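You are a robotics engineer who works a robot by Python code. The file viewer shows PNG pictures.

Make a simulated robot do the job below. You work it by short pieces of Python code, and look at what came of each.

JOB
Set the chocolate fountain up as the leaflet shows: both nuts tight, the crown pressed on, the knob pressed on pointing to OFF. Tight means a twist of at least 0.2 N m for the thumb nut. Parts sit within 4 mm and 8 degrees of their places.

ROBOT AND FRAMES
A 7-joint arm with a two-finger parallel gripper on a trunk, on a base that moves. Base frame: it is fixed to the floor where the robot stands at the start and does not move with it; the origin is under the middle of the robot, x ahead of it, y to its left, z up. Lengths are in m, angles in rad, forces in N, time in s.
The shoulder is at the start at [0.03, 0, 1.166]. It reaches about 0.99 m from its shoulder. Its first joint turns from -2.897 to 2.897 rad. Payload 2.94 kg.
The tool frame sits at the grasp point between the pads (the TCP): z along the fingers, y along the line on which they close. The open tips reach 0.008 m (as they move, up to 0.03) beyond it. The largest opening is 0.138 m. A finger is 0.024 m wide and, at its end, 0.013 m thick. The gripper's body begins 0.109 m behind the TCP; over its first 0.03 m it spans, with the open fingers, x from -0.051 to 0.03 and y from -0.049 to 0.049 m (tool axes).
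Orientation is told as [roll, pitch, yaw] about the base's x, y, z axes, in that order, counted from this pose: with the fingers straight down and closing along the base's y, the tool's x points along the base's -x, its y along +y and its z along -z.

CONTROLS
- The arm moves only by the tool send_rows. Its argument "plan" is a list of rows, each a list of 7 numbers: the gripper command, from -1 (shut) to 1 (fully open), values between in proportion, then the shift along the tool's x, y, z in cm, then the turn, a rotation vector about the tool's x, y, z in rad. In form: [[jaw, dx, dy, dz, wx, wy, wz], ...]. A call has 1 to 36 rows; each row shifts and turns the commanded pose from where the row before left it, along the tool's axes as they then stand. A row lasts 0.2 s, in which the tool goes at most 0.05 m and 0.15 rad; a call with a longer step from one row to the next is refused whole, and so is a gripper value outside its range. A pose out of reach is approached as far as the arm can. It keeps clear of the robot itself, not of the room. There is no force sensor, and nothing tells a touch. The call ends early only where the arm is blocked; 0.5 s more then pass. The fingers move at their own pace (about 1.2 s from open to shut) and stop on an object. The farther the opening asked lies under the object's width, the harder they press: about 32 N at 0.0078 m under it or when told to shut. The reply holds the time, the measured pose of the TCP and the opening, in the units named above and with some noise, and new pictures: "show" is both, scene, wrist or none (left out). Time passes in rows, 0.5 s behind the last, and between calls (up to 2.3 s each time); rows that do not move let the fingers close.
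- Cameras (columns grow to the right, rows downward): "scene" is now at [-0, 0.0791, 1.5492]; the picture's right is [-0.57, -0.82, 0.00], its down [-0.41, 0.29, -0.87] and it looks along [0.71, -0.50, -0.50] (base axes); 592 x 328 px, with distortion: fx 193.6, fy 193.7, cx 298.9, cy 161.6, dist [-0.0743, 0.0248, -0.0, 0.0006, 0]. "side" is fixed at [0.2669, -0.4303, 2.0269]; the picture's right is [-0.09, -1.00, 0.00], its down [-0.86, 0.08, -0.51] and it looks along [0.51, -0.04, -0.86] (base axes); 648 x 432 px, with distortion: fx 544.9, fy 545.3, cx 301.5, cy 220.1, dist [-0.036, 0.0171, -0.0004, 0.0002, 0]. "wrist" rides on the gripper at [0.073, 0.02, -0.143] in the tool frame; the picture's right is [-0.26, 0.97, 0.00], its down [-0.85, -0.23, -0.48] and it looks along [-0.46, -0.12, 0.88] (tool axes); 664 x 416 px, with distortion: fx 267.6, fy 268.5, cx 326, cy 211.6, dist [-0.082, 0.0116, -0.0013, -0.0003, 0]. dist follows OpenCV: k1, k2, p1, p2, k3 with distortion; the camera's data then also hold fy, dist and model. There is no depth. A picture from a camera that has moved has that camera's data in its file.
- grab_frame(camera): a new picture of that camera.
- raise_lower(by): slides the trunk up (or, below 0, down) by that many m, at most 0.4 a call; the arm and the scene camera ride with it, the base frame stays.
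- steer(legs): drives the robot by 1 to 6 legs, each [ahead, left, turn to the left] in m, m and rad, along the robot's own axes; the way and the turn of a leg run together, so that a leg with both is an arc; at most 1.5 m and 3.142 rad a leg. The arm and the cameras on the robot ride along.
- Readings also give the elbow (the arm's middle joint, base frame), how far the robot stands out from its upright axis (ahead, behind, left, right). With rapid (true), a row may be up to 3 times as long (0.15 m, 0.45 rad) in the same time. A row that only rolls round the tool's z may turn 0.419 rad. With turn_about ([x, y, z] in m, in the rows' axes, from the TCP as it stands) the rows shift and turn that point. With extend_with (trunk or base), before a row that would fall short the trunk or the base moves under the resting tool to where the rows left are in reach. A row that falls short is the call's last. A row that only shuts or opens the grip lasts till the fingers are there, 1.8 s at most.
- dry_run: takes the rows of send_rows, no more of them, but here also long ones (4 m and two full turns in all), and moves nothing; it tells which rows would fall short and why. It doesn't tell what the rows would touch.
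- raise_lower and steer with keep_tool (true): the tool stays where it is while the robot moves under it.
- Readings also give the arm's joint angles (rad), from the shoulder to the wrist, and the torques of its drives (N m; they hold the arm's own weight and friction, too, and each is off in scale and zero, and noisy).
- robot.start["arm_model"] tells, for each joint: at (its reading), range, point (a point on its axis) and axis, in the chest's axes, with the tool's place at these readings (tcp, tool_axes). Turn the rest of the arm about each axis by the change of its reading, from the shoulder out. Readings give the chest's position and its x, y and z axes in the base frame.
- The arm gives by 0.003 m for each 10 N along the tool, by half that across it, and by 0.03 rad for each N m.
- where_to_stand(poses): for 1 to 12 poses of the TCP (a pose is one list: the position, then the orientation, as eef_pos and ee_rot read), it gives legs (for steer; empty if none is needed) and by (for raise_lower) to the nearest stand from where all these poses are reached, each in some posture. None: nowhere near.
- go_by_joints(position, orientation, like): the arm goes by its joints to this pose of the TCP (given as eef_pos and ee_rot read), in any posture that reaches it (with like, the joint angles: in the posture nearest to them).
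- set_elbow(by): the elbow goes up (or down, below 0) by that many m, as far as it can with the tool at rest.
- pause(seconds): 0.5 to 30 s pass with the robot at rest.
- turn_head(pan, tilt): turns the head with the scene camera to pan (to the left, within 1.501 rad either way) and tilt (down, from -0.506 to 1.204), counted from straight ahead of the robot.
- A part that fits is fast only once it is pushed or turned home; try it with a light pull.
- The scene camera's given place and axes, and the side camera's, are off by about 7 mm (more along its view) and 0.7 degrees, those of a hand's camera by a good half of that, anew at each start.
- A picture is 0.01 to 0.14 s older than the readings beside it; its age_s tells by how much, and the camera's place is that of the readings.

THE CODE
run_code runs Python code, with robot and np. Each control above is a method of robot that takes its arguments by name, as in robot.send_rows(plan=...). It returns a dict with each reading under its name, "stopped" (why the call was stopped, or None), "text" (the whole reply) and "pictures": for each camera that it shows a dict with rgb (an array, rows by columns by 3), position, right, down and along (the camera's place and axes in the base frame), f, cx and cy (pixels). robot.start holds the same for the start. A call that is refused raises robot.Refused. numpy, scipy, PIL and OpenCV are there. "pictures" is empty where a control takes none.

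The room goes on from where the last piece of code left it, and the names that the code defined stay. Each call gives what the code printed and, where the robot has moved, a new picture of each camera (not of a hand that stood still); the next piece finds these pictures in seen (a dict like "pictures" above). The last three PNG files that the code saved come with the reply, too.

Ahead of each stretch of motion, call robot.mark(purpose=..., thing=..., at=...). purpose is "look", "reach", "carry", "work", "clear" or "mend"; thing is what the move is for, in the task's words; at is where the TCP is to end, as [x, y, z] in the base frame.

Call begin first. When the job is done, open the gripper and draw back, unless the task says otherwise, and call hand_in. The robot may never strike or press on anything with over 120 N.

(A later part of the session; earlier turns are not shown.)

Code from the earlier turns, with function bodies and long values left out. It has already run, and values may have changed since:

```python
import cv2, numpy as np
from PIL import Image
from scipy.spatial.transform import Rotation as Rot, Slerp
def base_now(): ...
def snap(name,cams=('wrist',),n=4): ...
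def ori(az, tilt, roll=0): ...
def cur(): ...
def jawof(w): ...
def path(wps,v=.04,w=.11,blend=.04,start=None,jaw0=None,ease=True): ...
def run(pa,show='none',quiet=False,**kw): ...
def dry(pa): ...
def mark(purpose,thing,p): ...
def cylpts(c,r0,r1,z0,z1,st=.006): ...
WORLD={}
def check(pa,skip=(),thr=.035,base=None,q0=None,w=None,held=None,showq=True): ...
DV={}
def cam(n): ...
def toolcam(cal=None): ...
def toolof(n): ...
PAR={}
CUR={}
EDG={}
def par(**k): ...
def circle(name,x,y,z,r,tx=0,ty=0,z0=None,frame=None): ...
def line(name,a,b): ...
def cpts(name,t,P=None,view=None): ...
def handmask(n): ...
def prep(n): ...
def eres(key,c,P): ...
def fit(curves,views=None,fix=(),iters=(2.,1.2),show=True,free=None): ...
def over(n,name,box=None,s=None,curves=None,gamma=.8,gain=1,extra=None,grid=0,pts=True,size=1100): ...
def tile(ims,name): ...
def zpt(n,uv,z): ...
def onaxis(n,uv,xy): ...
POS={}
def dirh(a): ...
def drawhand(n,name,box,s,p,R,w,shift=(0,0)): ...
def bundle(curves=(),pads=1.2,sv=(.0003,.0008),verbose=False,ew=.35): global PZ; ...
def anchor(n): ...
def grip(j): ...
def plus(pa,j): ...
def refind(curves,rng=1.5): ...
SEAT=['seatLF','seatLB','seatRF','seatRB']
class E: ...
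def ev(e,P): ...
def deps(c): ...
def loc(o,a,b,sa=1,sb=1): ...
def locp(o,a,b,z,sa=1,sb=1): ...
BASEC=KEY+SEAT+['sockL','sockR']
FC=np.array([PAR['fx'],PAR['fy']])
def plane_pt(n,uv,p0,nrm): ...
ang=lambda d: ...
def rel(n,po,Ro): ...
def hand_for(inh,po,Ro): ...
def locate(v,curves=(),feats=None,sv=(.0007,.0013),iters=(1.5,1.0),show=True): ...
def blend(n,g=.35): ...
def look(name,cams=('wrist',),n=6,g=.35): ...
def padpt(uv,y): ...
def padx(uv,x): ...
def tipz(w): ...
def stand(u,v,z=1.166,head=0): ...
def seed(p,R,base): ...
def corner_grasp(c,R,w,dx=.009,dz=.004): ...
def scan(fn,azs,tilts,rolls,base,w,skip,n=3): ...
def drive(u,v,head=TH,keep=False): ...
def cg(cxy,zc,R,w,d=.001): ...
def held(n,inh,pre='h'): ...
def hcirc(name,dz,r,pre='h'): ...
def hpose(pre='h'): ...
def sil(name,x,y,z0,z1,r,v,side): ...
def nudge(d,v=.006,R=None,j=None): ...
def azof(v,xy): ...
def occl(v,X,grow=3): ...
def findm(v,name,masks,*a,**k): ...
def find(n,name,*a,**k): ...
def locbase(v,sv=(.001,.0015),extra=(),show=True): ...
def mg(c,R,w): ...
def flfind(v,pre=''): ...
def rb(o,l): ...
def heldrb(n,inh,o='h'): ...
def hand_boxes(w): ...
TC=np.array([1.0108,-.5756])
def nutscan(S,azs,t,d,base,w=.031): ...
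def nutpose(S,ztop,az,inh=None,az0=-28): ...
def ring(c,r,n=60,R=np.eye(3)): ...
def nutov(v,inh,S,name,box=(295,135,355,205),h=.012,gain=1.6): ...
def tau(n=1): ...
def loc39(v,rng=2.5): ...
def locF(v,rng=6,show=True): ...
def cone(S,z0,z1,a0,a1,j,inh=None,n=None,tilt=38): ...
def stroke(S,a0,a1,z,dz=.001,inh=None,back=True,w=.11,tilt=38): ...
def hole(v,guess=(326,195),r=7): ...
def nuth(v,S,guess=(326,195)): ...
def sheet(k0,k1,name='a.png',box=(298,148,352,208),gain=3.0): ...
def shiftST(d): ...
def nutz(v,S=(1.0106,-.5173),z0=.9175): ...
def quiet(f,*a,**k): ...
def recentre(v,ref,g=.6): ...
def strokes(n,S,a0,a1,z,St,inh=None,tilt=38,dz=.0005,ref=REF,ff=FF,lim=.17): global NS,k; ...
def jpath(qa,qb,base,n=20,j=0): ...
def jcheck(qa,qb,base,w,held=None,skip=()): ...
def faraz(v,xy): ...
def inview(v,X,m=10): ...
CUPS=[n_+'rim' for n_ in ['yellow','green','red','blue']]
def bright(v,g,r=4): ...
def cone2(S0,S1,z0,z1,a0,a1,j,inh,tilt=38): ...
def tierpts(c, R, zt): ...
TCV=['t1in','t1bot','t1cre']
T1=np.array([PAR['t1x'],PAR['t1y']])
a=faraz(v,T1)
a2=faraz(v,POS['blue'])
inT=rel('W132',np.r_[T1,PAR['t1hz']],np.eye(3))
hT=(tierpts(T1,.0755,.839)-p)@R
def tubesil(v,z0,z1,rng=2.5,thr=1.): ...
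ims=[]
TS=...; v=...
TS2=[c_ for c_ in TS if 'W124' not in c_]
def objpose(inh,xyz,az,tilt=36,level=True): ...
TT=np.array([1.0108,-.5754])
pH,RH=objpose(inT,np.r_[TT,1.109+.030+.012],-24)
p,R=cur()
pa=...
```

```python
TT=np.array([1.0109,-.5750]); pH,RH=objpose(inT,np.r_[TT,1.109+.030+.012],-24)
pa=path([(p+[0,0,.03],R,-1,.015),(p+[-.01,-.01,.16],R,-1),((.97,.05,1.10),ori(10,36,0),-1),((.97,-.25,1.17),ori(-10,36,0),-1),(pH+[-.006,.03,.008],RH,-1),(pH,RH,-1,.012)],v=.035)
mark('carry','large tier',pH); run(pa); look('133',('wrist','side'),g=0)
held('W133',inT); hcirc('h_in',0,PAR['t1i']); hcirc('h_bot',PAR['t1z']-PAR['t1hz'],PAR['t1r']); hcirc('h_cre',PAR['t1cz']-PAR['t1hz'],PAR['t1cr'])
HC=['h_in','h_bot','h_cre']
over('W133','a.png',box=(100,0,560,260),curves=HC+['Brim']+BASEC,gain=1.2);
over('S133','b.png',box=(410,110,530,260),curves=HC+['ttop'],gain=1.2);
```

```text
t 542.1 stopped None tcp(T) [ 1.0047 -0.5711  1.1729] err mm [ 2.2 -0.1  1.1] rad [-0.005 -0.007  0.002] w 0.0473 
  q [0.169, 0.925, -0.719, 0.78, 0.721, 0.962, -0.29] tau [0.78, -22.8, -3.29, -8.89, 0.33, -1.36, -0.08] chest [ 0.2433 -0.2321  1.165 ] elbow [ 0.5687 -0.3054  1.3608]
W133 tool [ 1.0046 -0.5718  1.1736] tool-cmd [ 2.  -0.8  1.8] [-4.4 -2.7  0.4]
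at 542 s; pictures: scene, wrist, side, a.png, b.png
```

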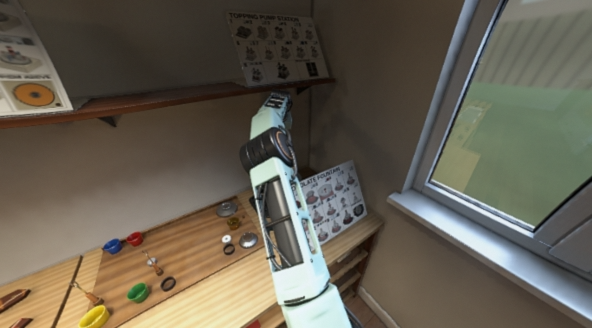

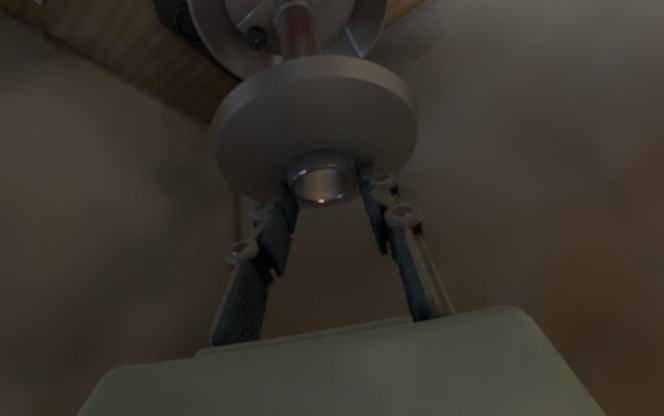

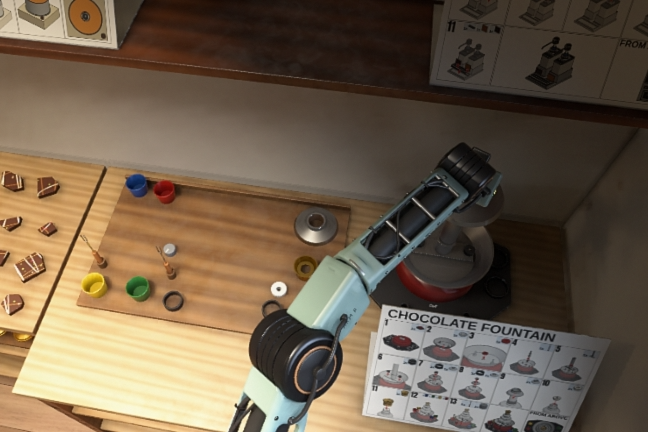

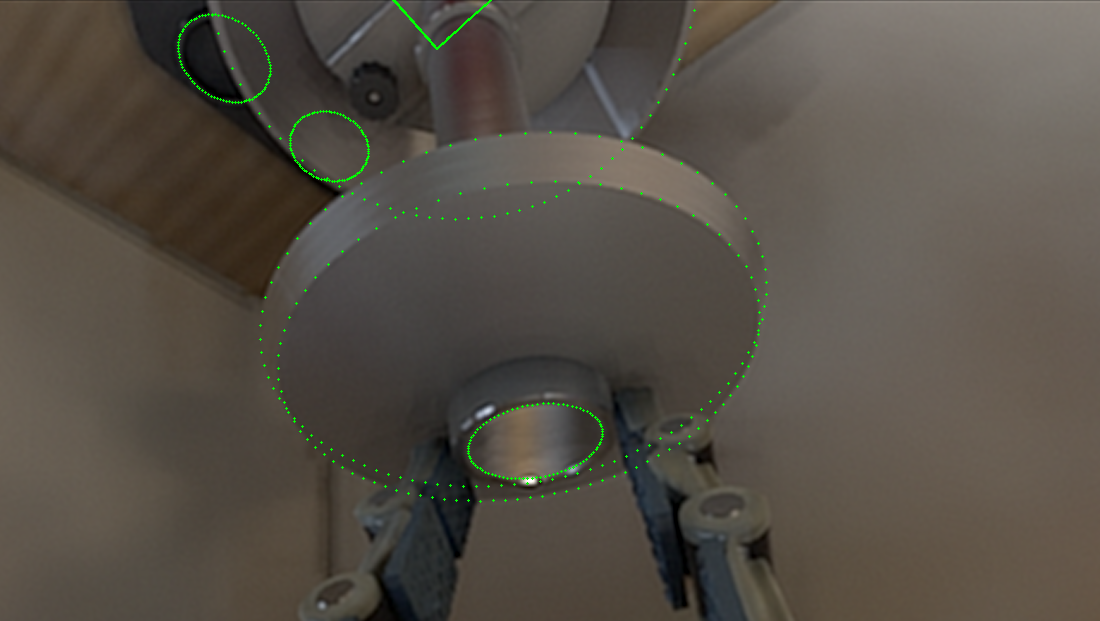

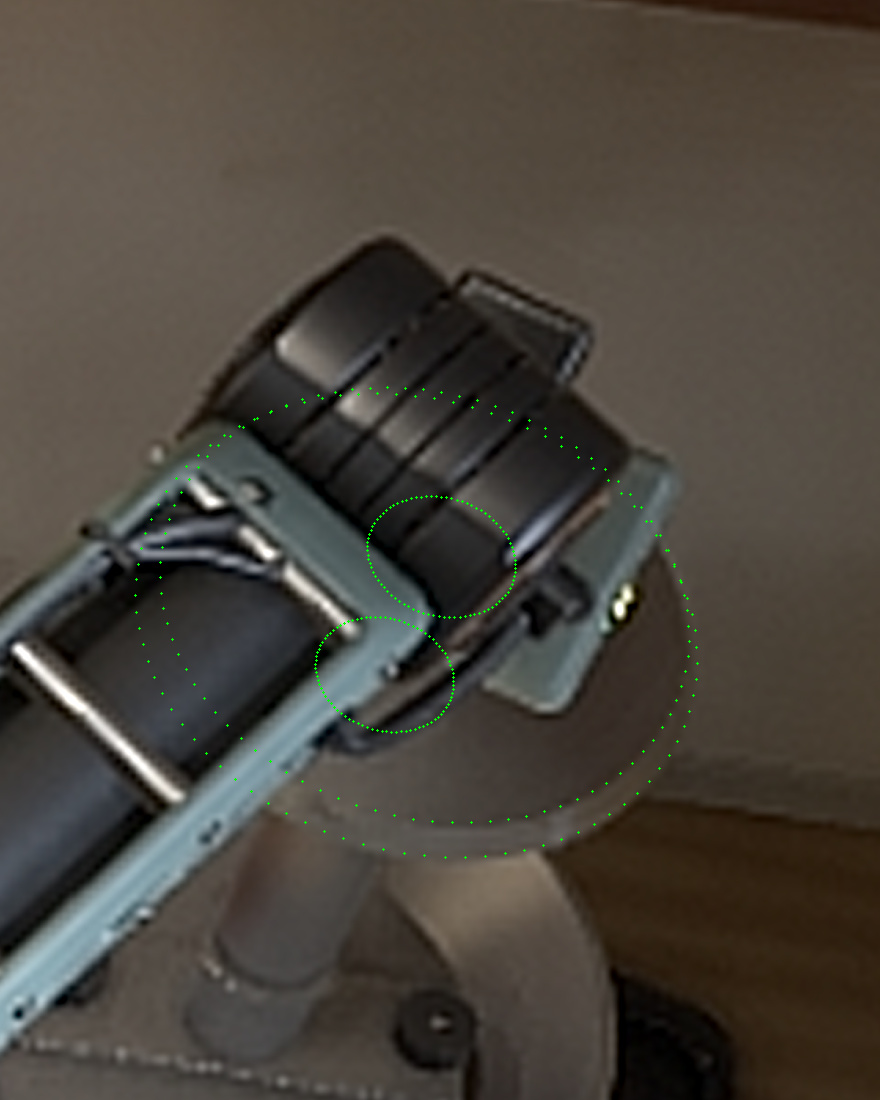

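```python
def hmask(v,P): return occl(v,P)
def heldpts(v,h): p,R=toolof(v); return h@R.T+p
PAR.update(tx=1.0102,ty=-.5754,tdx=.0007,tdy=.0004)
par(nRx=(1.008,.002),nRy=(-.6326,.002),nLx=(1.0112,.002),nLy=(-.5173,.002),ntz=(.9151,.001),ntr=(.0126,.0003))
circle('nRtop','nRx','nRy','ntz','ntr'); circle('nLtop','nLx','nLy','ntz','ntr')
def locT(v,h,z1=1.02,z0=.957,show=True):
    for it in range(2):
        ms=[occl(v,heldpts(v,h))] if h is not None else [np.zeros((416,664),np.uint8)]
        findm(v,'Brim',ms,3 if it==0 else 1.5,pol=0,thr=1.5)
        mb=ms+[occl(v,np.vstack([WORLD['bowl'],cylpts(FC,.098,.098,.812,.85)]))]
        for k_ in SEAT: findm(v,k_,mb,2,pol=1,thr=.12,mode='ridge',wt=.7)
        for k_ in ['sockR','sockL']: findm(v,k_,mb,2,pol=1,thr=.6)
        cs=tubesil(v,z0,z1,thr=.7) if z1>z0 else []
        for c_ in cs:
            if (v,c_) in EDG: findm(v,c_,ms,2.5 if it==0 else 1.5,thr=.7)
        locate(v,['Brim']+BASEC+cs,sv=(.0015,.0025),iters=(1.5,1),show=show and it==1)
    return cs
def fith(v,inh,curves,far=None):
    held(v,inh); a=faraz(v,(PAR['hx'],PAR['hy']))
    for c_,arc,thr in curves: find(v,c_,2,arc=(a+arc[0],a+arc[1]),pol=0,thr=thr,step=1.2)
    fit([c_[0] for c_ in curves],views=[v],free=['hx','hy','hz','htx','hty'])
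    return rel(v,np.array([PAR['hx'],PAR['hy'],PAR['hz']]),Rot.from_rotvec([PAR['htx'],PAR['hty'],0]).as_matrix())
HT=[('h_in',(0,1),1.5),('h_bot',(.27,.73),1.),('h_cre',(.27,.73),.8)]
cs=locT('W133',hT); i2=fith('W133',inT,HT); print(i2[0]*1e3,inT[0]*1e3)
over('W133','a.png',box=(150,0,450,220),curves=HC+['Brim','nRtop','seatRF']+cs,gain=1.4);
a=faraz('S133',TT); hw=dict((k_,PAR[k_]) for k_ in ['hx','hy','hz','htx','hty'])
find('S133','h_bot',2,arc=(a+.42,a+.80),pol=0,thr=1.,step=1.); over('S133','b.png',box=(430,160,520,260),curves=['h_bot','ttop','nRtop'],gain=1.4);
fit(['h_bot'],views=['S133'],free=['hx','hy']); PAR.update(hw)
```

```text
W133 dv [-0.2 -0.9 -0.5  1.7  0.1 -1.5] Brim:14,0.45 seatRF:35,0.21 tsW1331:21,0.17 tsW133-1:21,0.11
hx 1012.5(0.1)  hy -576.9(0.1)  hz 1152.1(0.1)  htx 1.7(1.8)  hty 3.4(2.1)
    W133/h_in:83,0.16 W133/h_bot:108,0.28 W133/h_cre:116,0.21
[ 4.8856 -0.3224 22.3055] [ 4.7723 -0.1535 22.2613]
hx 1011.8(0.2)  hy -575.5(0.2)
    S133/h_bot:84,0.11
at 542 s; pictures: a.png, b.png
```

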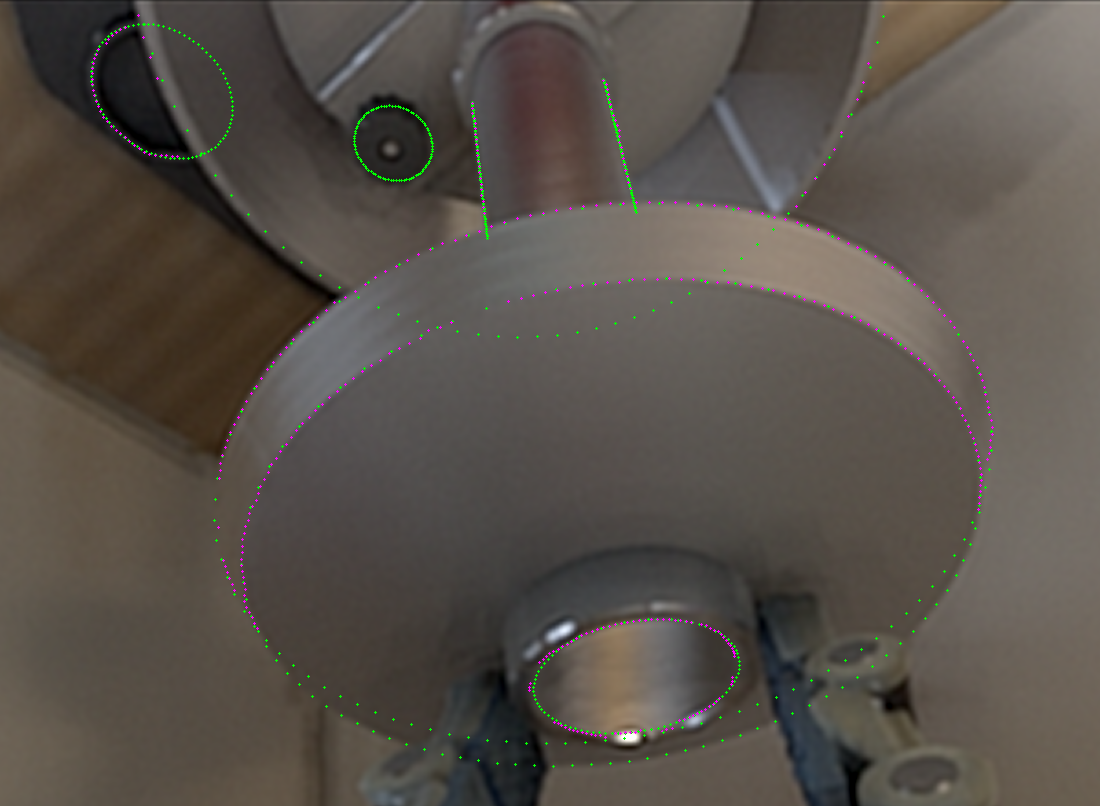

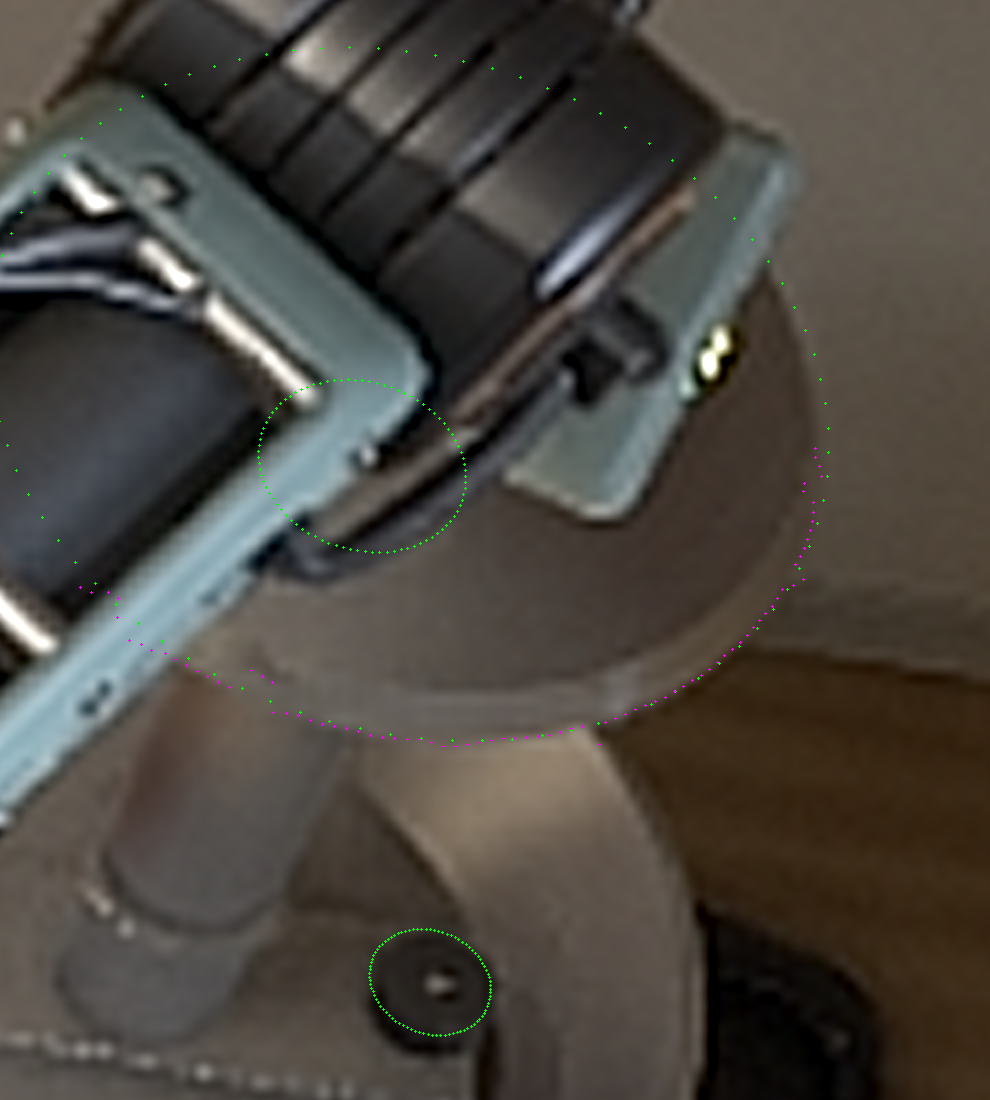

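```python
inT=i2
def hview(nm,inh,h,curves,z1=1.02,side=None):
    look(nm,('wrist','side'),g=0); v='W'+nm; cs=locT(v,h,z1=z1); i2=fith(v,inh,curves); hw=dict((k_,PAR[k_]) for k_ in ['hx','hy','hz','htx','hty'])
    p,R=toolof(v); print('  tool-cmd',((p-cur()[0])*1e3).round(1),'in-hand',(i2[0]*1e3).round(1))
    if side:
        a=faraz('S'+nm,TT); find('S'+nm,side,2,arc=(a+.5,a+.78),pol=0,thr=1.,step=1.); fit([side],views=['S'+nm],free=['hx','hy']); PAR.update(hw)
    return i2,cs
run(nudge([-.0010,.0009,-.021],v=.007)); i2,cs=hview('134',inT,hT,HT,z1=1.0,side='h_bot')
over('W134','a.png',box=(150,0,450,220),curves=HC+['Brim','nRtop','seatRF']+cs,gain=1.4);
```

```text
t 543.4 stopped None tcp(T) [ 1.0026 -0.5713  1.1521] err mm [ 1.  -1.1  1.3] rad [-0.005 -0.007  0.002] w 0.0473 
  q [0.154, 0.923, -0.703, 0.848, 0.726, 0.902, -0.318] tau [0.58, -23.17, -3.32, -8.69, 0.35, -1.3, -0.1] chest [ 0.2433 -0.2322  1.1651] elbow [ 0.5685 -0.3012  1.3627]
W134 tool [ 1.0035 -0.5705  1.1529] tool-cmd [ 2.  -0.3  2.1] [-3.9 -5.8  0.1]
W134 dv [-0.5  2.1  0.1 -3.7  2.9  0.8] Brim:31,0.11 seatRF:32,0.47 tsW1341:12,0.33 tsW134-1:2,0.63
hx 1011.2(0.1)  hy -572.8(0.1)  hz 1132.0(0.1)  htx -2.1(1.8)  hty 2.2(2.0)
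    W134/h_in:75,0.23 W134/h_bot:110,0.28 W134/h_cre:116,0.24
  tool-cmd [1.3 1.6 2.1] in-hand [ 4.9 -0.3 22.3]
hx 1010.9(0.3)  hy -574.7(0.3)
    S134/h_bot:62,0.09
at 543 s; pictures: scene, wrist, side, a.png
```

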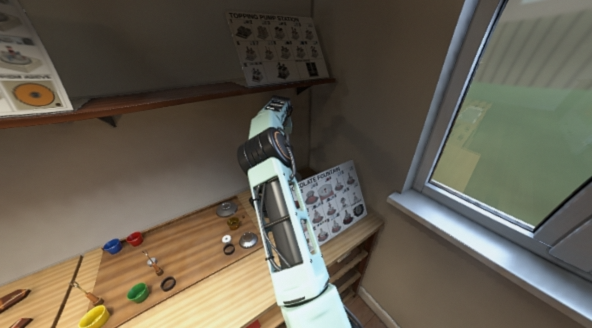

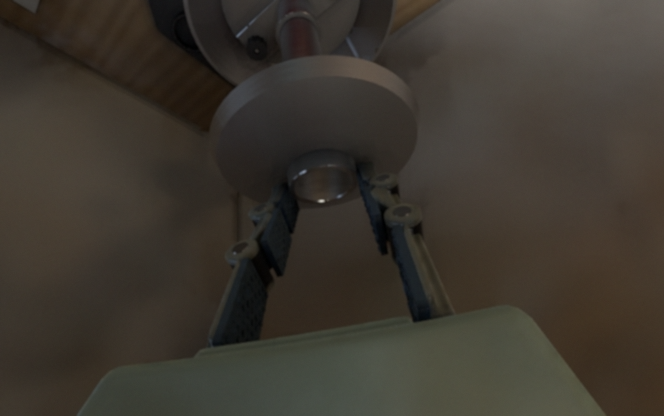

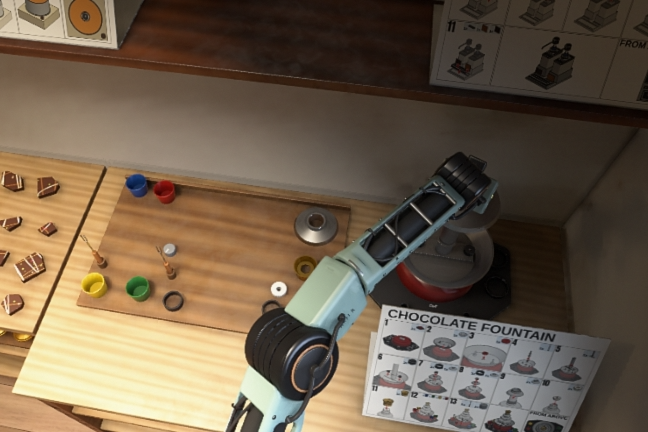

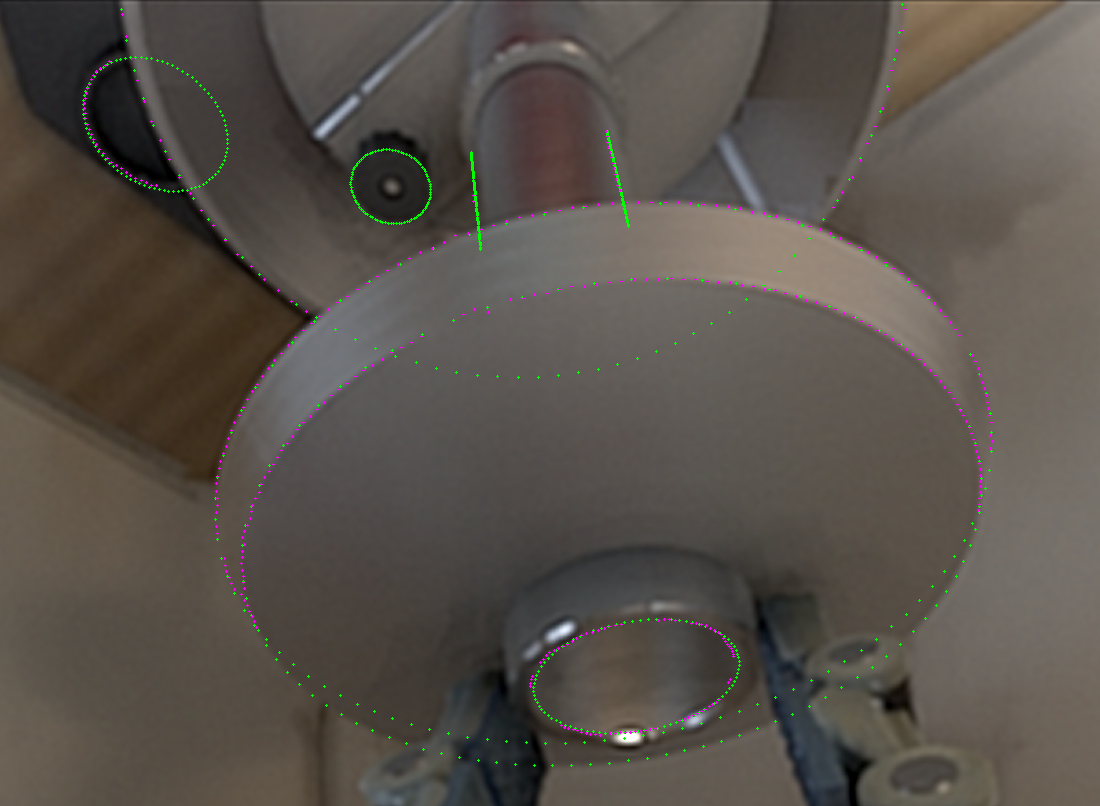

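```python
run(nudge([0,-.0003,-.013],v=.004)); i2,cs=hview('135',inT,hT,HT,z1=.99,side='h_bot')
over('W135','a.png',box=(150,0,450,220),curves=HC+['Brim','nRtop','seatRF']+cs,gain=1.4);
```

```text
t 544.8 stopped None tcp(T) [ 1.0036 -0.5705  1.1392] err mm [ 2.  -0.   1.4] rad [ 0.002 -0.002  0.   ] w 0.0473 
  q [0.155, 0.93, -0.691, 0.871, 0.731, 0.878, -0.332] tau [0.93, -23.95, -3.92, -8.25, 0.11, -0.9, -0.07] chest [ 0.2436 -0.2321  1.165 ] elbow [ 0.5711 -0.3012  1.3596]
W135 tool [ 1.0036 -0.5717  1.1383] tool-cmd [ 2.1 -1.2  0.4] [ 0.4 -2.5  0.6]
W135 dv [-0.5  1.5  0.4 -1.9  1.4 -0.2] Brim:30,0.13 seatRF:31,0.61 tsW1351:6,0.63 tsW135-1:3,0.82
hx 1011.3(0.1)  hy -574.4(0.1)  hz 1117.6(0.1)  htx 2.3(1.9)  hty 3.6(1.9)
    W135/h_in:94,0.25 W135/h_bot:110,0.31 W135/h_cre:118,0.21
  tool-cmd [1.5 0.1 0.8] in-hand [ 4.9 -0.3 22.3]
hx 1011.4(0.3)  hy -575.6(0.3)
    S135/h_bot:59,0.11
at 545 s; pictures: scene, wrist, side, a.png
```

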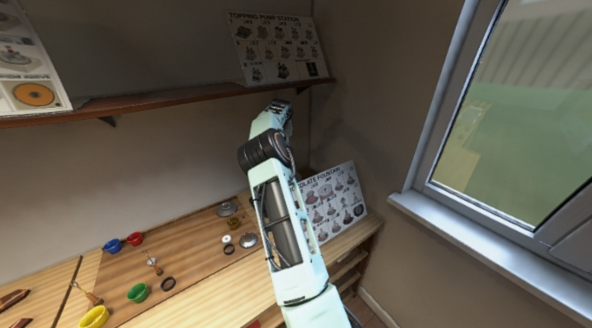

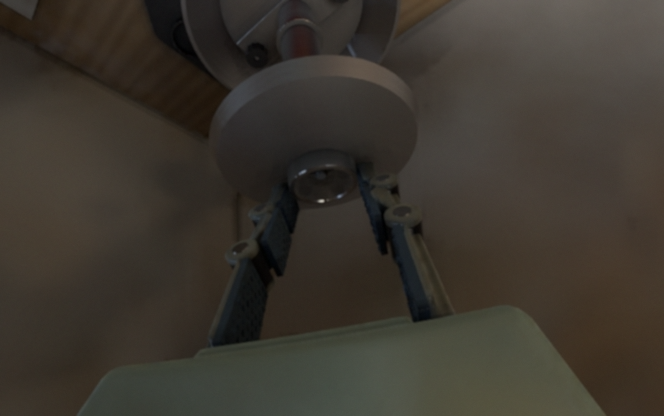

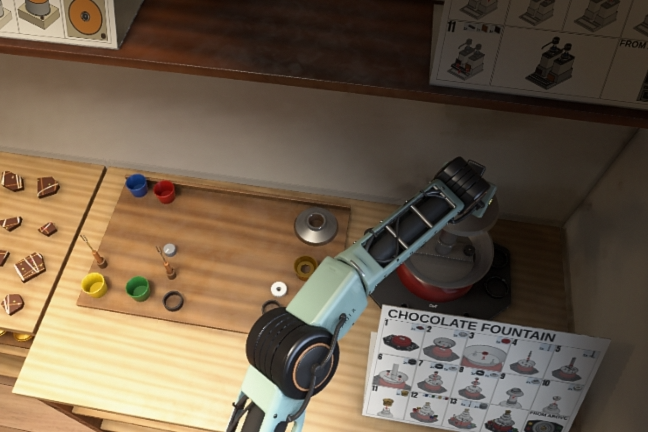

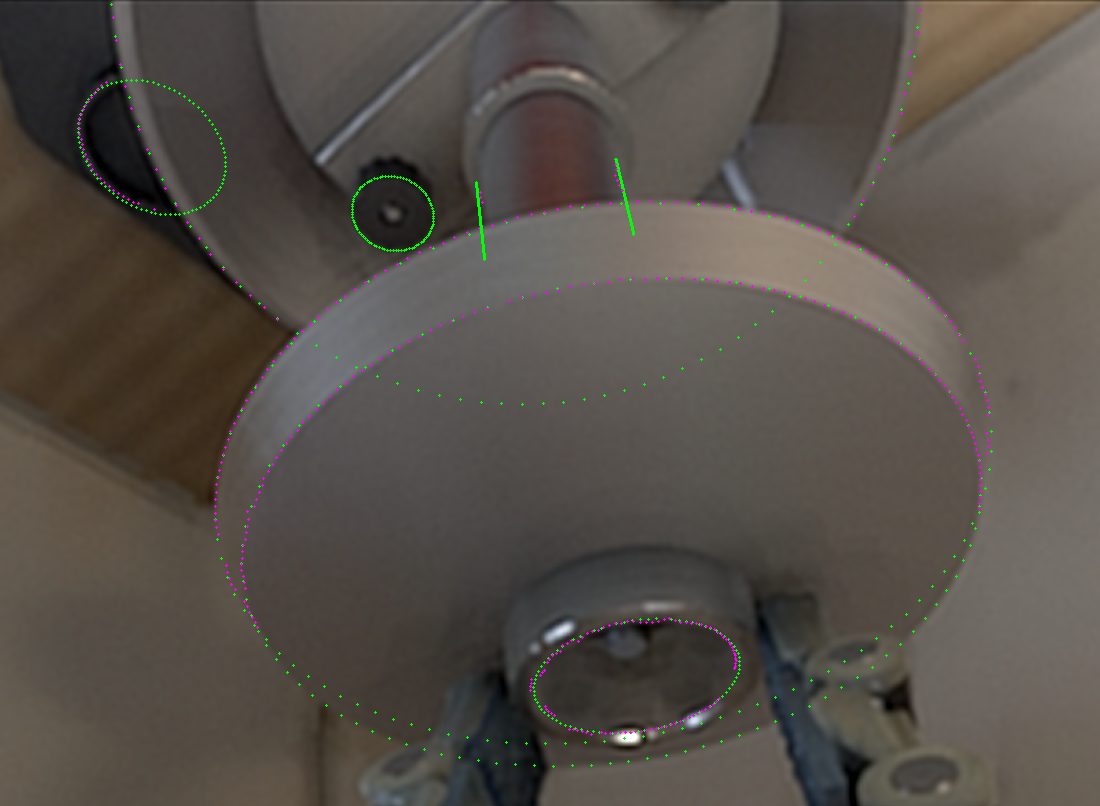

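```python
run(nudge([-.0003,0,-.025],v=.005)); i2,cs=hview('136',inT,hT,HT,z1=0,side='h_bot')
over('W136','a.png',box=(150,0,450,220),curves=HC+['Brim','nRtop','nLtop','ttop'],gain=1.4);
```

```text
t 546.6 stopped None tcp(T) [ 1.0044 -0.571   1.1134] err mm [ 3.1 -0.6  0.6] rad [-0.001 -0.001  0.002] w 0.0473 
  q [0.15, 0.941, -0.672, 0.918, 0.74, 0.824, -0.354] tau [0.16, -23.55, -3.88, -7.97, 0.1, -0.73, -0.03] chest [ 0.2435 -0.2322  1.165 ] elbow [ 0.5732 -0.2975  1.3548]
W136 tool [ 1.0048 -0.5717  1.1145] tool-cmd [ 3.5 -1.3  1.7] [ 0.7 -1.   0.9]
W136 dv [-1.2  1.2 -0.6 -0.9  2.1 -0.9] Brim:29,0.21 seatRF:28,0.47
hx 1011.7(0.1)  hy -574.8(0.1)  hz 1092.5(0.1)  htx 7.4(1.9)  hty 7.1(2.1)
    W136/h_in:95,0.45 W136/h_bot:117,0.29 W136/h_cre:109,0.19
  tool-cmd [ 2.2 -0.2  0.9] in-hand [ 5.  -0.3 22.6]
hx 1011.7(0.3)  hy -575.5(0.3)
    S136/h_bot:59,0.08
at 547 s; pictures: scene, wrist, side, a.png
```

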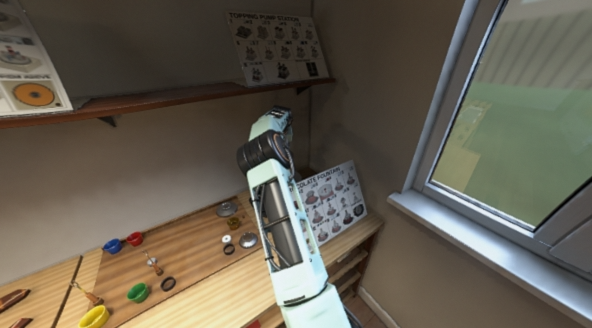

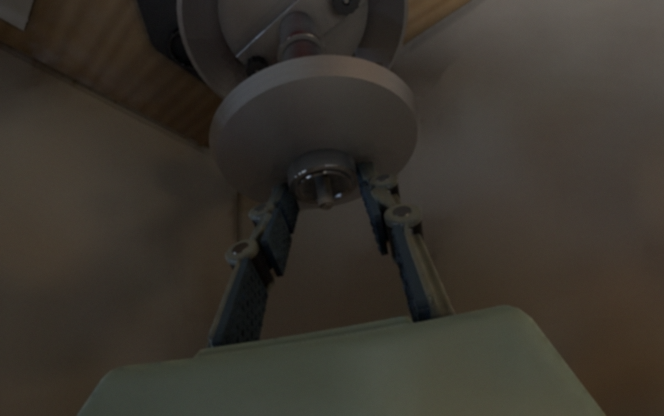

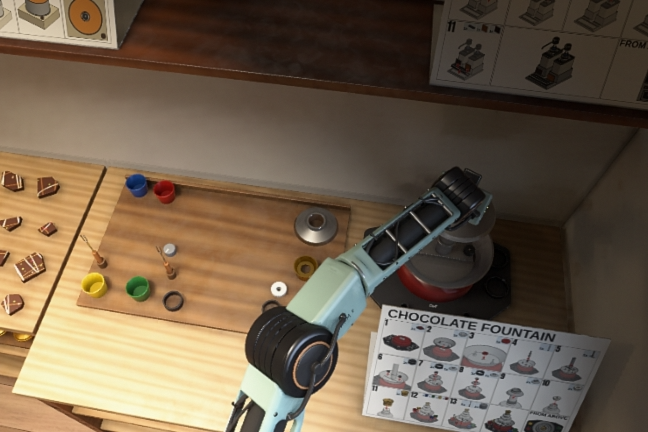

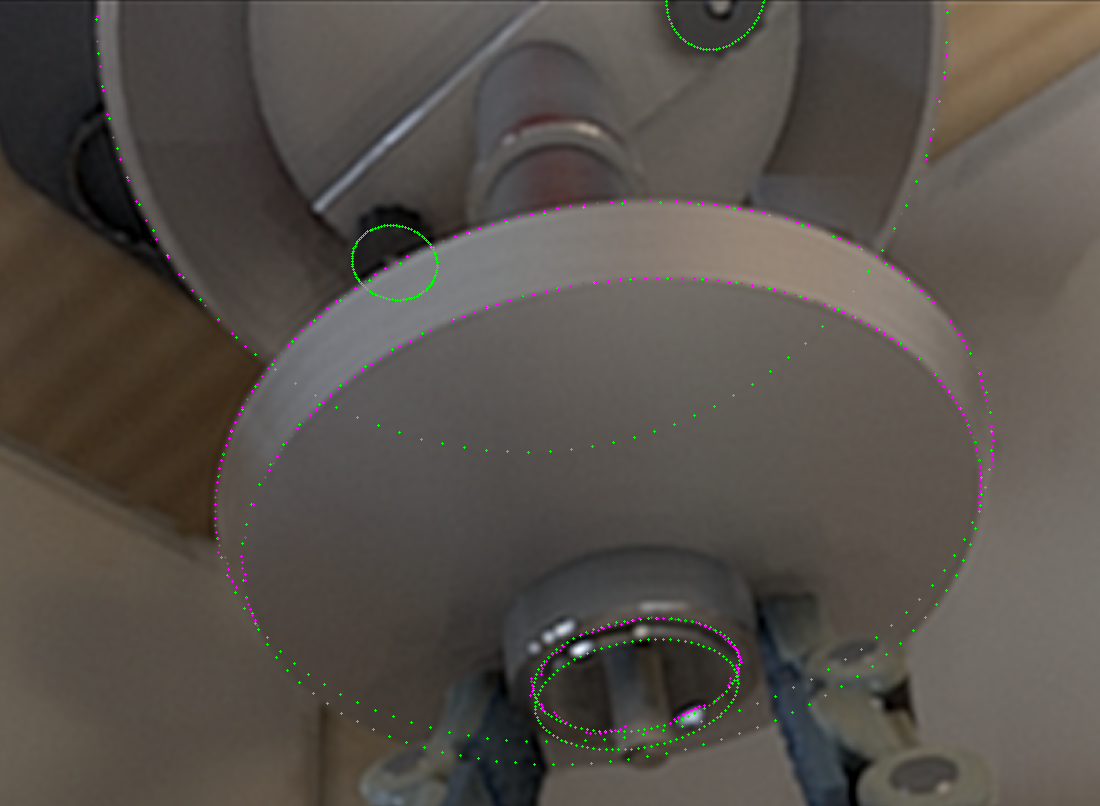

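```python
pa=nudge([0,0,-.106],v=.016); check(pa,w=.047,skip=('tube','auger'),held=hT,thr=.05)
run(pa); i2,cs=hview('137',inT,hT,HT,z1=0,side=None)
over('W137','a.png',box=(130,0,470,260),curves=HC+['Brim','nRtop','nLtop','ttop'],gain=1.4);
```

```text
rows 9 ik err 0.0002 reach 0.663 q [ 0.15  1.02 -0.58  1.07  0.82  0.6  -0.47] {'nutR': (42, 'held', 8), 'nutL': (43, 'held', 8), 'studs': (44, 'held', 8)}
t 548.9 stopped None tcp(T) [ 1.0056 -0.5712  1.0081] err mm [ 4.3 -0.8  1.3] rad [-0.    -0.002  0.003] w 0.0473 
  q [0.152, 1.025, -0.593, 1.058, 0.831, 0.611, -0.476] tau [0.59, -22.55, -3.68, -7.1, 0.16, -0.59, -0.09] chest [ 0.2435 -0.2322  1.1646] elbow [ 0.5908 -0.3006  1.3297]
W137 tool [ 1.0033 -0.5709  1.0098] tool-cmd [ 2.  -0.5  3. ] [ 1.4 -2.1 -0. ]
W137 dv [-0.7 -0.4 -0.8 -0.6 -1.4  2.4] Brim:41,0.23 seatLB:8,0.77 sockR:9,0.19
hx 1011.1(0.1)  hy -575.0(0.1)  hz 988.2(0.1)  htx 7.4(2.0)  hty 3.2(2.5)
    W137/h_in:56,0.50 W137/h_bot:120,0.23 W137/h_cre:117,0.27
  tool-cmd [ 1.6 -0.6  2.4] in-hand [ 5.  -0.2 22.3]
at 549 s; pictures: scene, wrist, side, a.png
```

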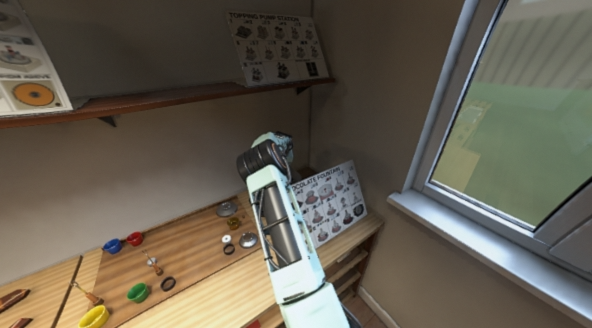

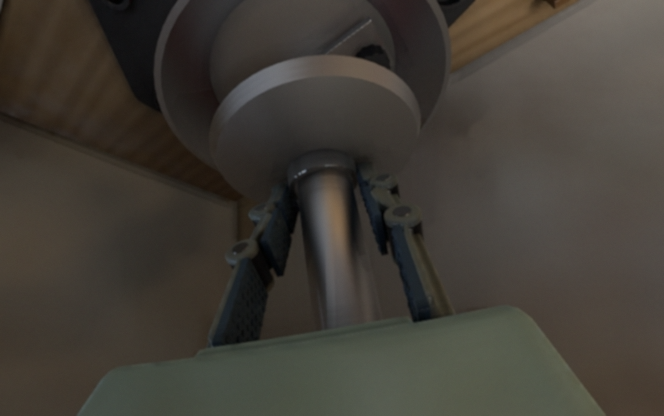

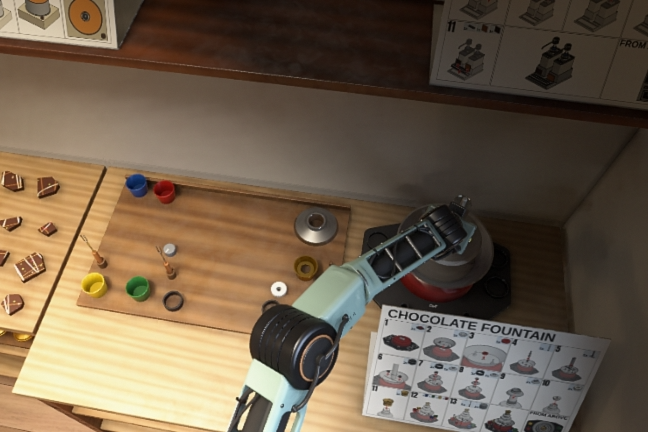

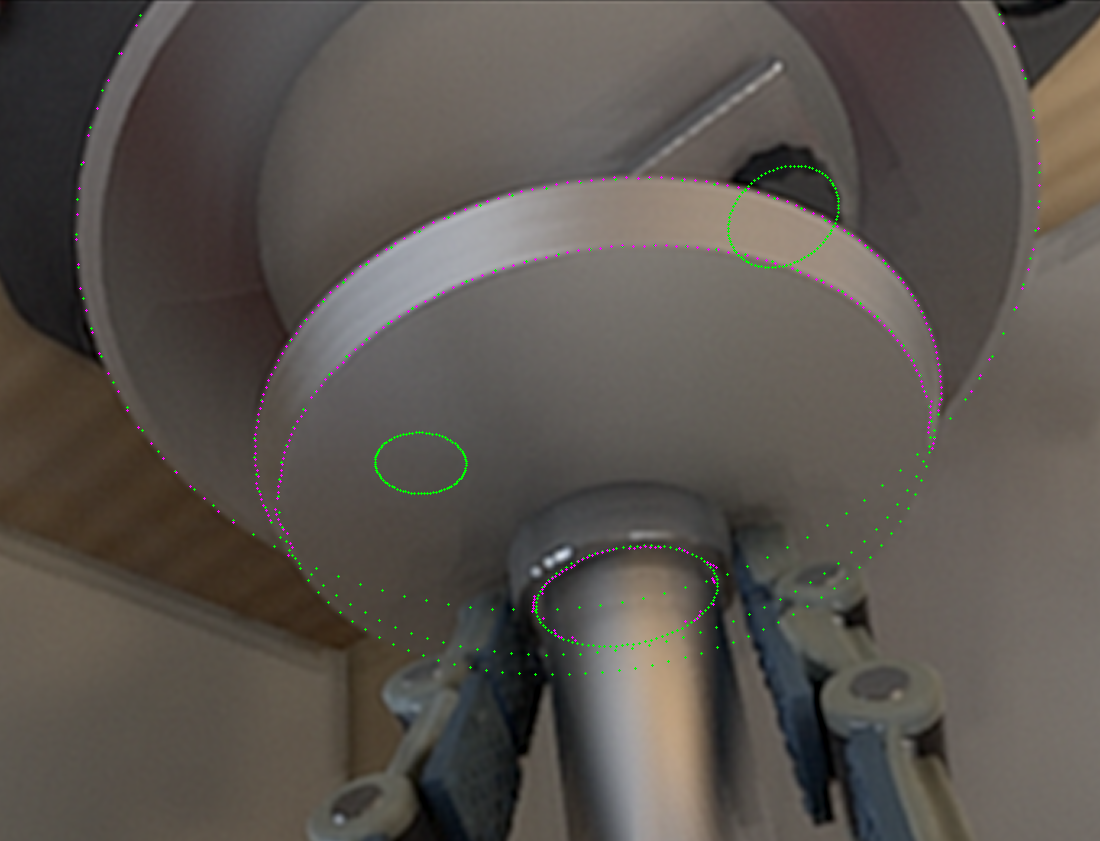

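```python
run(nudge([0,0,-.016],v=.004)); i2,cs=hview('138',inT,hT,HT[1:],z1=0,side=None)
```

```text
t 550.1 stopped None tcp(T) [ 1.0046 -0.5718  0.9976] err mm [ 3.3 -1.3  6.8] rad [-0.002 -0.007  0.   ] w 0.0467 
  q [0.157, 1.035, -0.576, 1.066, 0.838, 0.583, -0.49] tau [1.29, -17.28, -2.45, -3.89, -0.15, 0.16, -0.23] chest [ 0.2426 -0.2318  1.1647] elbow [ 0.5911 -0.3032  1.3244]
W138 tool [ 1.0036 -0.5711  0.9984] tool-cmd [ 2.4 -0.7  7.6] [-0.1 -5.4  0. ]
W138 dv [-1.  -0.1 -0.1 -0.3 -0.8  1.5] Brim:46,0.19 seatLB:12,0.37 sockR:20,0.39
hx 1011.2(0.1)  hy -575.1(0.1)  hz 977.3(0.3)  htx 11.2(2.7)  hty 11.4(3.7)
    W138/h_bot:120,0.18 W138/h_cre:117,0.31
  tool-cmd [ 1.5 -0.6  7.7] in-hand [ 5.  -0.2 22.6]
at 550 s; pictures: scene, wrist, side
```

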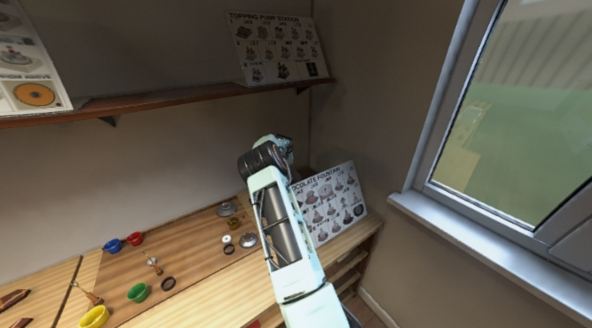

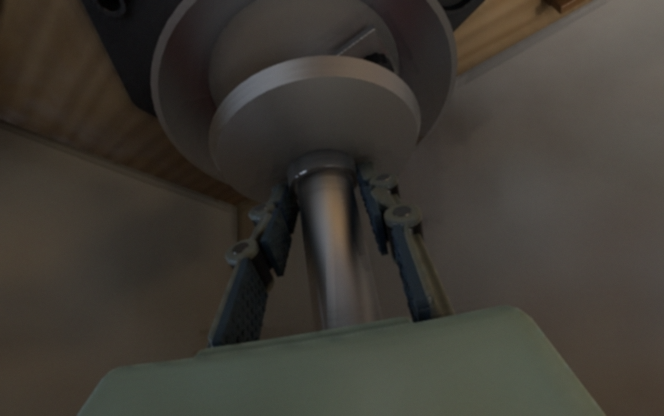

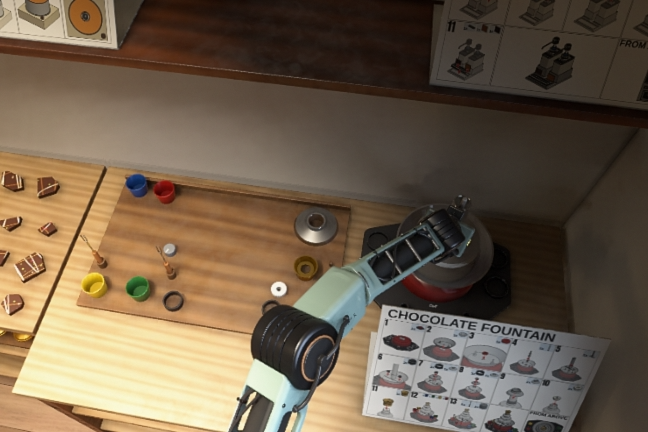

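```python
WORLD['T1']=tierpts(TT,.0755,.9773)
par(r1x=(.8147,.004),r1y=(.0398,.004),r1z=(.829,.004),r1i=(.0201,.001),r1r=(.0235,.001))
circle('r1in','r1x','r1y','r1z','r1i'); circle('r1top','r1x','r1y','r1z','r1r')
vs=[v for v in ['W14','W15','W16','W21','W22','W27','W28','S0','W129','W90','W91','W92','W13','W17'] if inview(v,[.8147,.0398,.829],5)]; print(vs)
for v in vs: find(v,'r1in',3,pol=1,thr=3,step=1.)
for k_ in [k_ for k_ in EDG if k_[1]=='r1in' and len(EDG[k_]['d'])<15]: del EDG[k_]
fit(['r1in'])
ims=[]
for v in ['W27','W28']:
    for c_,xy,zt in [('r1in',(PAR['r1x'],PAR['r1y']),PAR['r1z']),('r2in',(PAR['r2x'],PAR['r2y']),PAR['r2z'])]:
        if inview(v,[*xy,.82],5): ims.append(cv2.resize(over(v,None,curves=[c_],extra=[ring(np.r_[xy,.811],.0235)],size=450,gain=1.3),(450,400)))
tile(ims,'a.png')
R2=np.array([PAR['r2x'],PAR['r2y']]); WORLD['t3']=tierpts((PAR['t3x'],PAR['t3y']),.046,.841)
scan(lambda R:cg(R2,.8150,R,.047,.004),[-30,-20,-10,0,10,20],[36],[0],base_now(),.057,('tray','table','ring2'),n=3)
```

```text
['W27', 'W28', 'S0']
r1i 21.1(0.1)  r1x 817.6(0.5)  r1y 41.8(0.3)  r1z 827.6(0.5)
    W27/r1in:90,0.34 W28/r1in:92,0.33 S0/r1in:32,0.26
roll 0 tilt 36 az -30 r0.436 7:t3/tip 16:white/tip 89:crown/tip [-0.8  1.  -0.6  2.   0.2 -0.1  0.8]
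roll 0 tilt 36 az -20 r0.417 3:t3/tip 21:white/tip 85:crown/tip [-0.7  0.9 -0.5  2.1  0.2 -0.2  0.6]
roll 0 tilt 36 az -10 r0.404 1:t3/tip 27:white/tip 80:crown/tip [-0.4  0.8 -0.3  2.1  0.1 -0.3  0.3]
roll 0 tilt 36 az 0 r0.398 0:t3/tip 25:white/tip 73:crown/tip [-0.2  0.8 -0.1  2.1  0.  -0.4  0.1]
roll 0 tilt 36 az 10 r0.399 0:t3/tip 19:white/tip 67:crown/tip [ 0.1  0.8  0.1  2.1 -0.1 -0.4 -0.2]
roll 0 tilt 36 az 20 r0.407 0:t3/tip 14:white/tip 62:crown/tip [ 0.4  0.8  0.4  2.1 -0.2 -0.3 -0.4]
at 550 s; pictures: a.png
```

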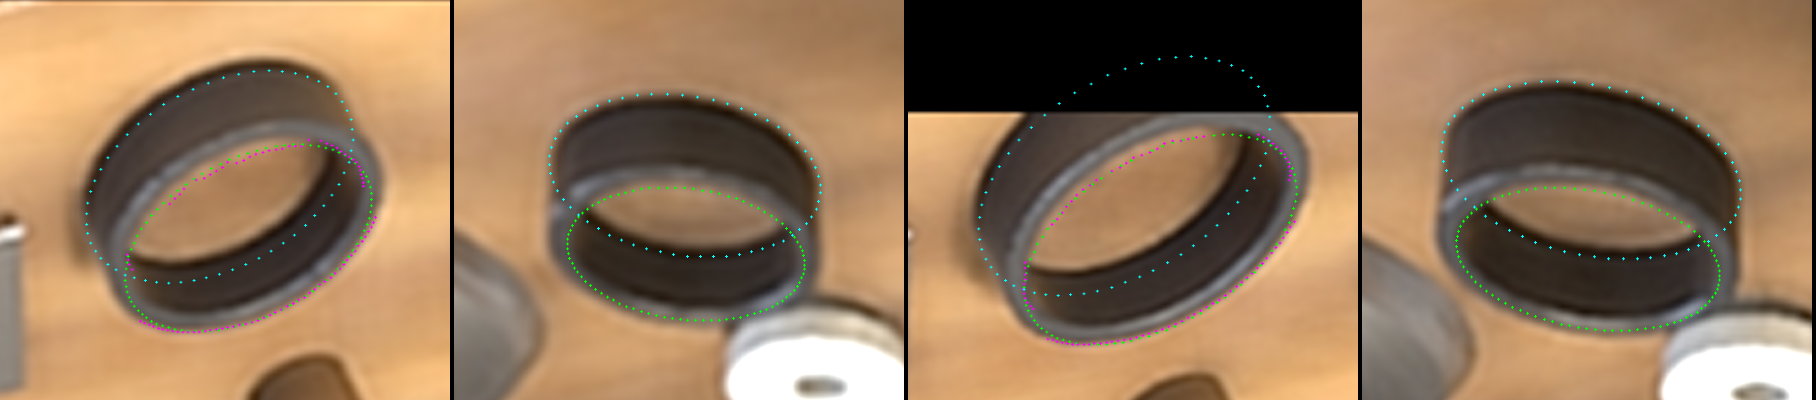

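```python
for k_ in [k_ for k_ in EDG if k_[1]=='r1in']: del EDG[k_]
par(r1x=(.815,.004),r1y=(.041,.004),r1z=(.828,.004),r1i=(.0201,.0003),r1r=(.0237,.0003),r1b=(.8115,.004))
par(s2x=(.8284,.004),s2y=(-.1971,.004),s2z=(.829,.004),s2r=(.0237,.0003),s2b=(.8115,.004))
circle('r1bot','r1x','r1y','r1b','r1r'); circle('s2top','s2x','s2y','s2z','s2r'); circle('s2bot','s2x','s2y','s2b','s2r')
for t_,b_,xy,vs in [('r1top','r1bot',(.815,.041),['W27','W28','S0','S132','W91','W92']),('s2top','s2bot',R2,['W27','W28','S0','S132','W36','W37','W13','W5'])]:
    for v in vs:
        a=faraz(v,xy); find(v,t_,3 if v[0]=='W' else 1.5,arc=(a-.2,a+.2),pol=1,thr=5,step=1.); find(v,b_,3 if v[0]=='W' else 1.5,arc=(a+.32,a+.68),pol=1,thr=5,step=1.)
    for k_ in [k_ for k_ in EDG if k_[1] in(t_,b_) and len(EDG[k_]['d'])<8]: del EDG[k_]
    fit([t_,b_])
tile([cv2.resize(over(v,None,curves=c_,size=450,gain=1.3),(450,400)) for v,c_ in [('W27',['r1top','r1bot']),('W27',['s2top','s2bot']),('W37',['s2top','s2bot'])]],'a.png')
```

```text
r1b 811.0(0.3)  r1r 23.3(0.1)  r1x 814.6(0.1)  r1y 40.7(0.1)  r1z 827.8(0.1)
    W27/r1top:58,0.24 W27/r1bot:58,0.10 W28/r1top:79,0.08 W28/r1bot:27,0.31 S0/r1top:24,0.19 S0/r1bot:21,0.31 S132/r1top:24,0.33 S132/r1bot:21,0.30 W91/r1top:48,0.45 W92/r1top:4,0.80 W92/r1bot:12,0.21
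s2b 811.7(0.1)  s2r 23.4(0.0)  s2x 828.3(0.0)  s2y -196.8(0.1)  s2z 829.0(0.1)
    W27/s2top:45,0.48 W27/s2bot:47,0.19 W28/s2top:61,0.68 W28/s2bot:63,0.22 S0/s2top:21,0.45 S0/s2bot:22,0.10 S132/s2top:23,0.33 S132/s2bot:22,0.10 W36/s2top:119,0.37 W36/s2bot:41,0.15 W37/s2top:105,0.61 W37/s2bot:120,0.13 W13/s2top:29,0.33 W13/s2bot:43,0.25 W5/s2top:12,0.23 W5/s2bot:39,0.12
at 550 s; pictures: a.png
```

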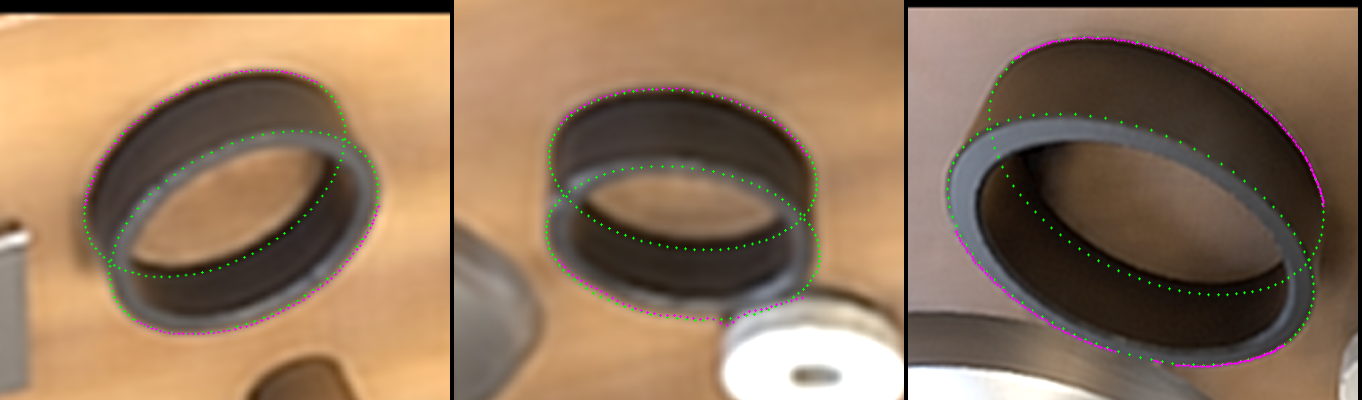

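```python
POS['ring1']=np.array([PAR['r1x'],PAR['r1y'],.828]); WORLD['ring1']=cylpts(POS['ring1'],.0235,.0235,.812,.829)
JR=jawof(.058)
def leave(dz0,up,back,az,j,tilt=36):
    p,R=cur(); f=dirh(az)
    return [(p+[0,0,dz0],R,-1),(p+[0,0,dz0],R,j)],[(p+[0,0,dz0+.012]-.004*f,R,j,.012),(p+[0,0,up]-back*f,R,j)]
RR=ori(-28,36,0); GR=cg(R2,.8155,RR,.047,.004); preR=GR+[0,0,.045]-.008*dirh(-28)
a_,w_=leave(.005,.085,.05,-24,JR)
pa=a_+path(w_+[((.92,-.42,1.07),ori(-26,36,0),JR),(preR+[.01,-.03,.06],RR,JR),(preR,RR,JR,.02)],start=a_[-1][:2],jaw0=JR)
check(pa[1:],thr=.04)
```

```text
rows 20 ik err 0.0001 reach 0.646 q [-0.84  0.81 -0.65  2.08  0.89 -0.05  0.04] {'T1': (0, 'tip', 0), 'tube': (9, 'tip', 0), 'auger': (28, 'body', 0), 'ring2': (33, 'tip', 19)}
at 550 s; pictures: none, as the robot has not moved
```

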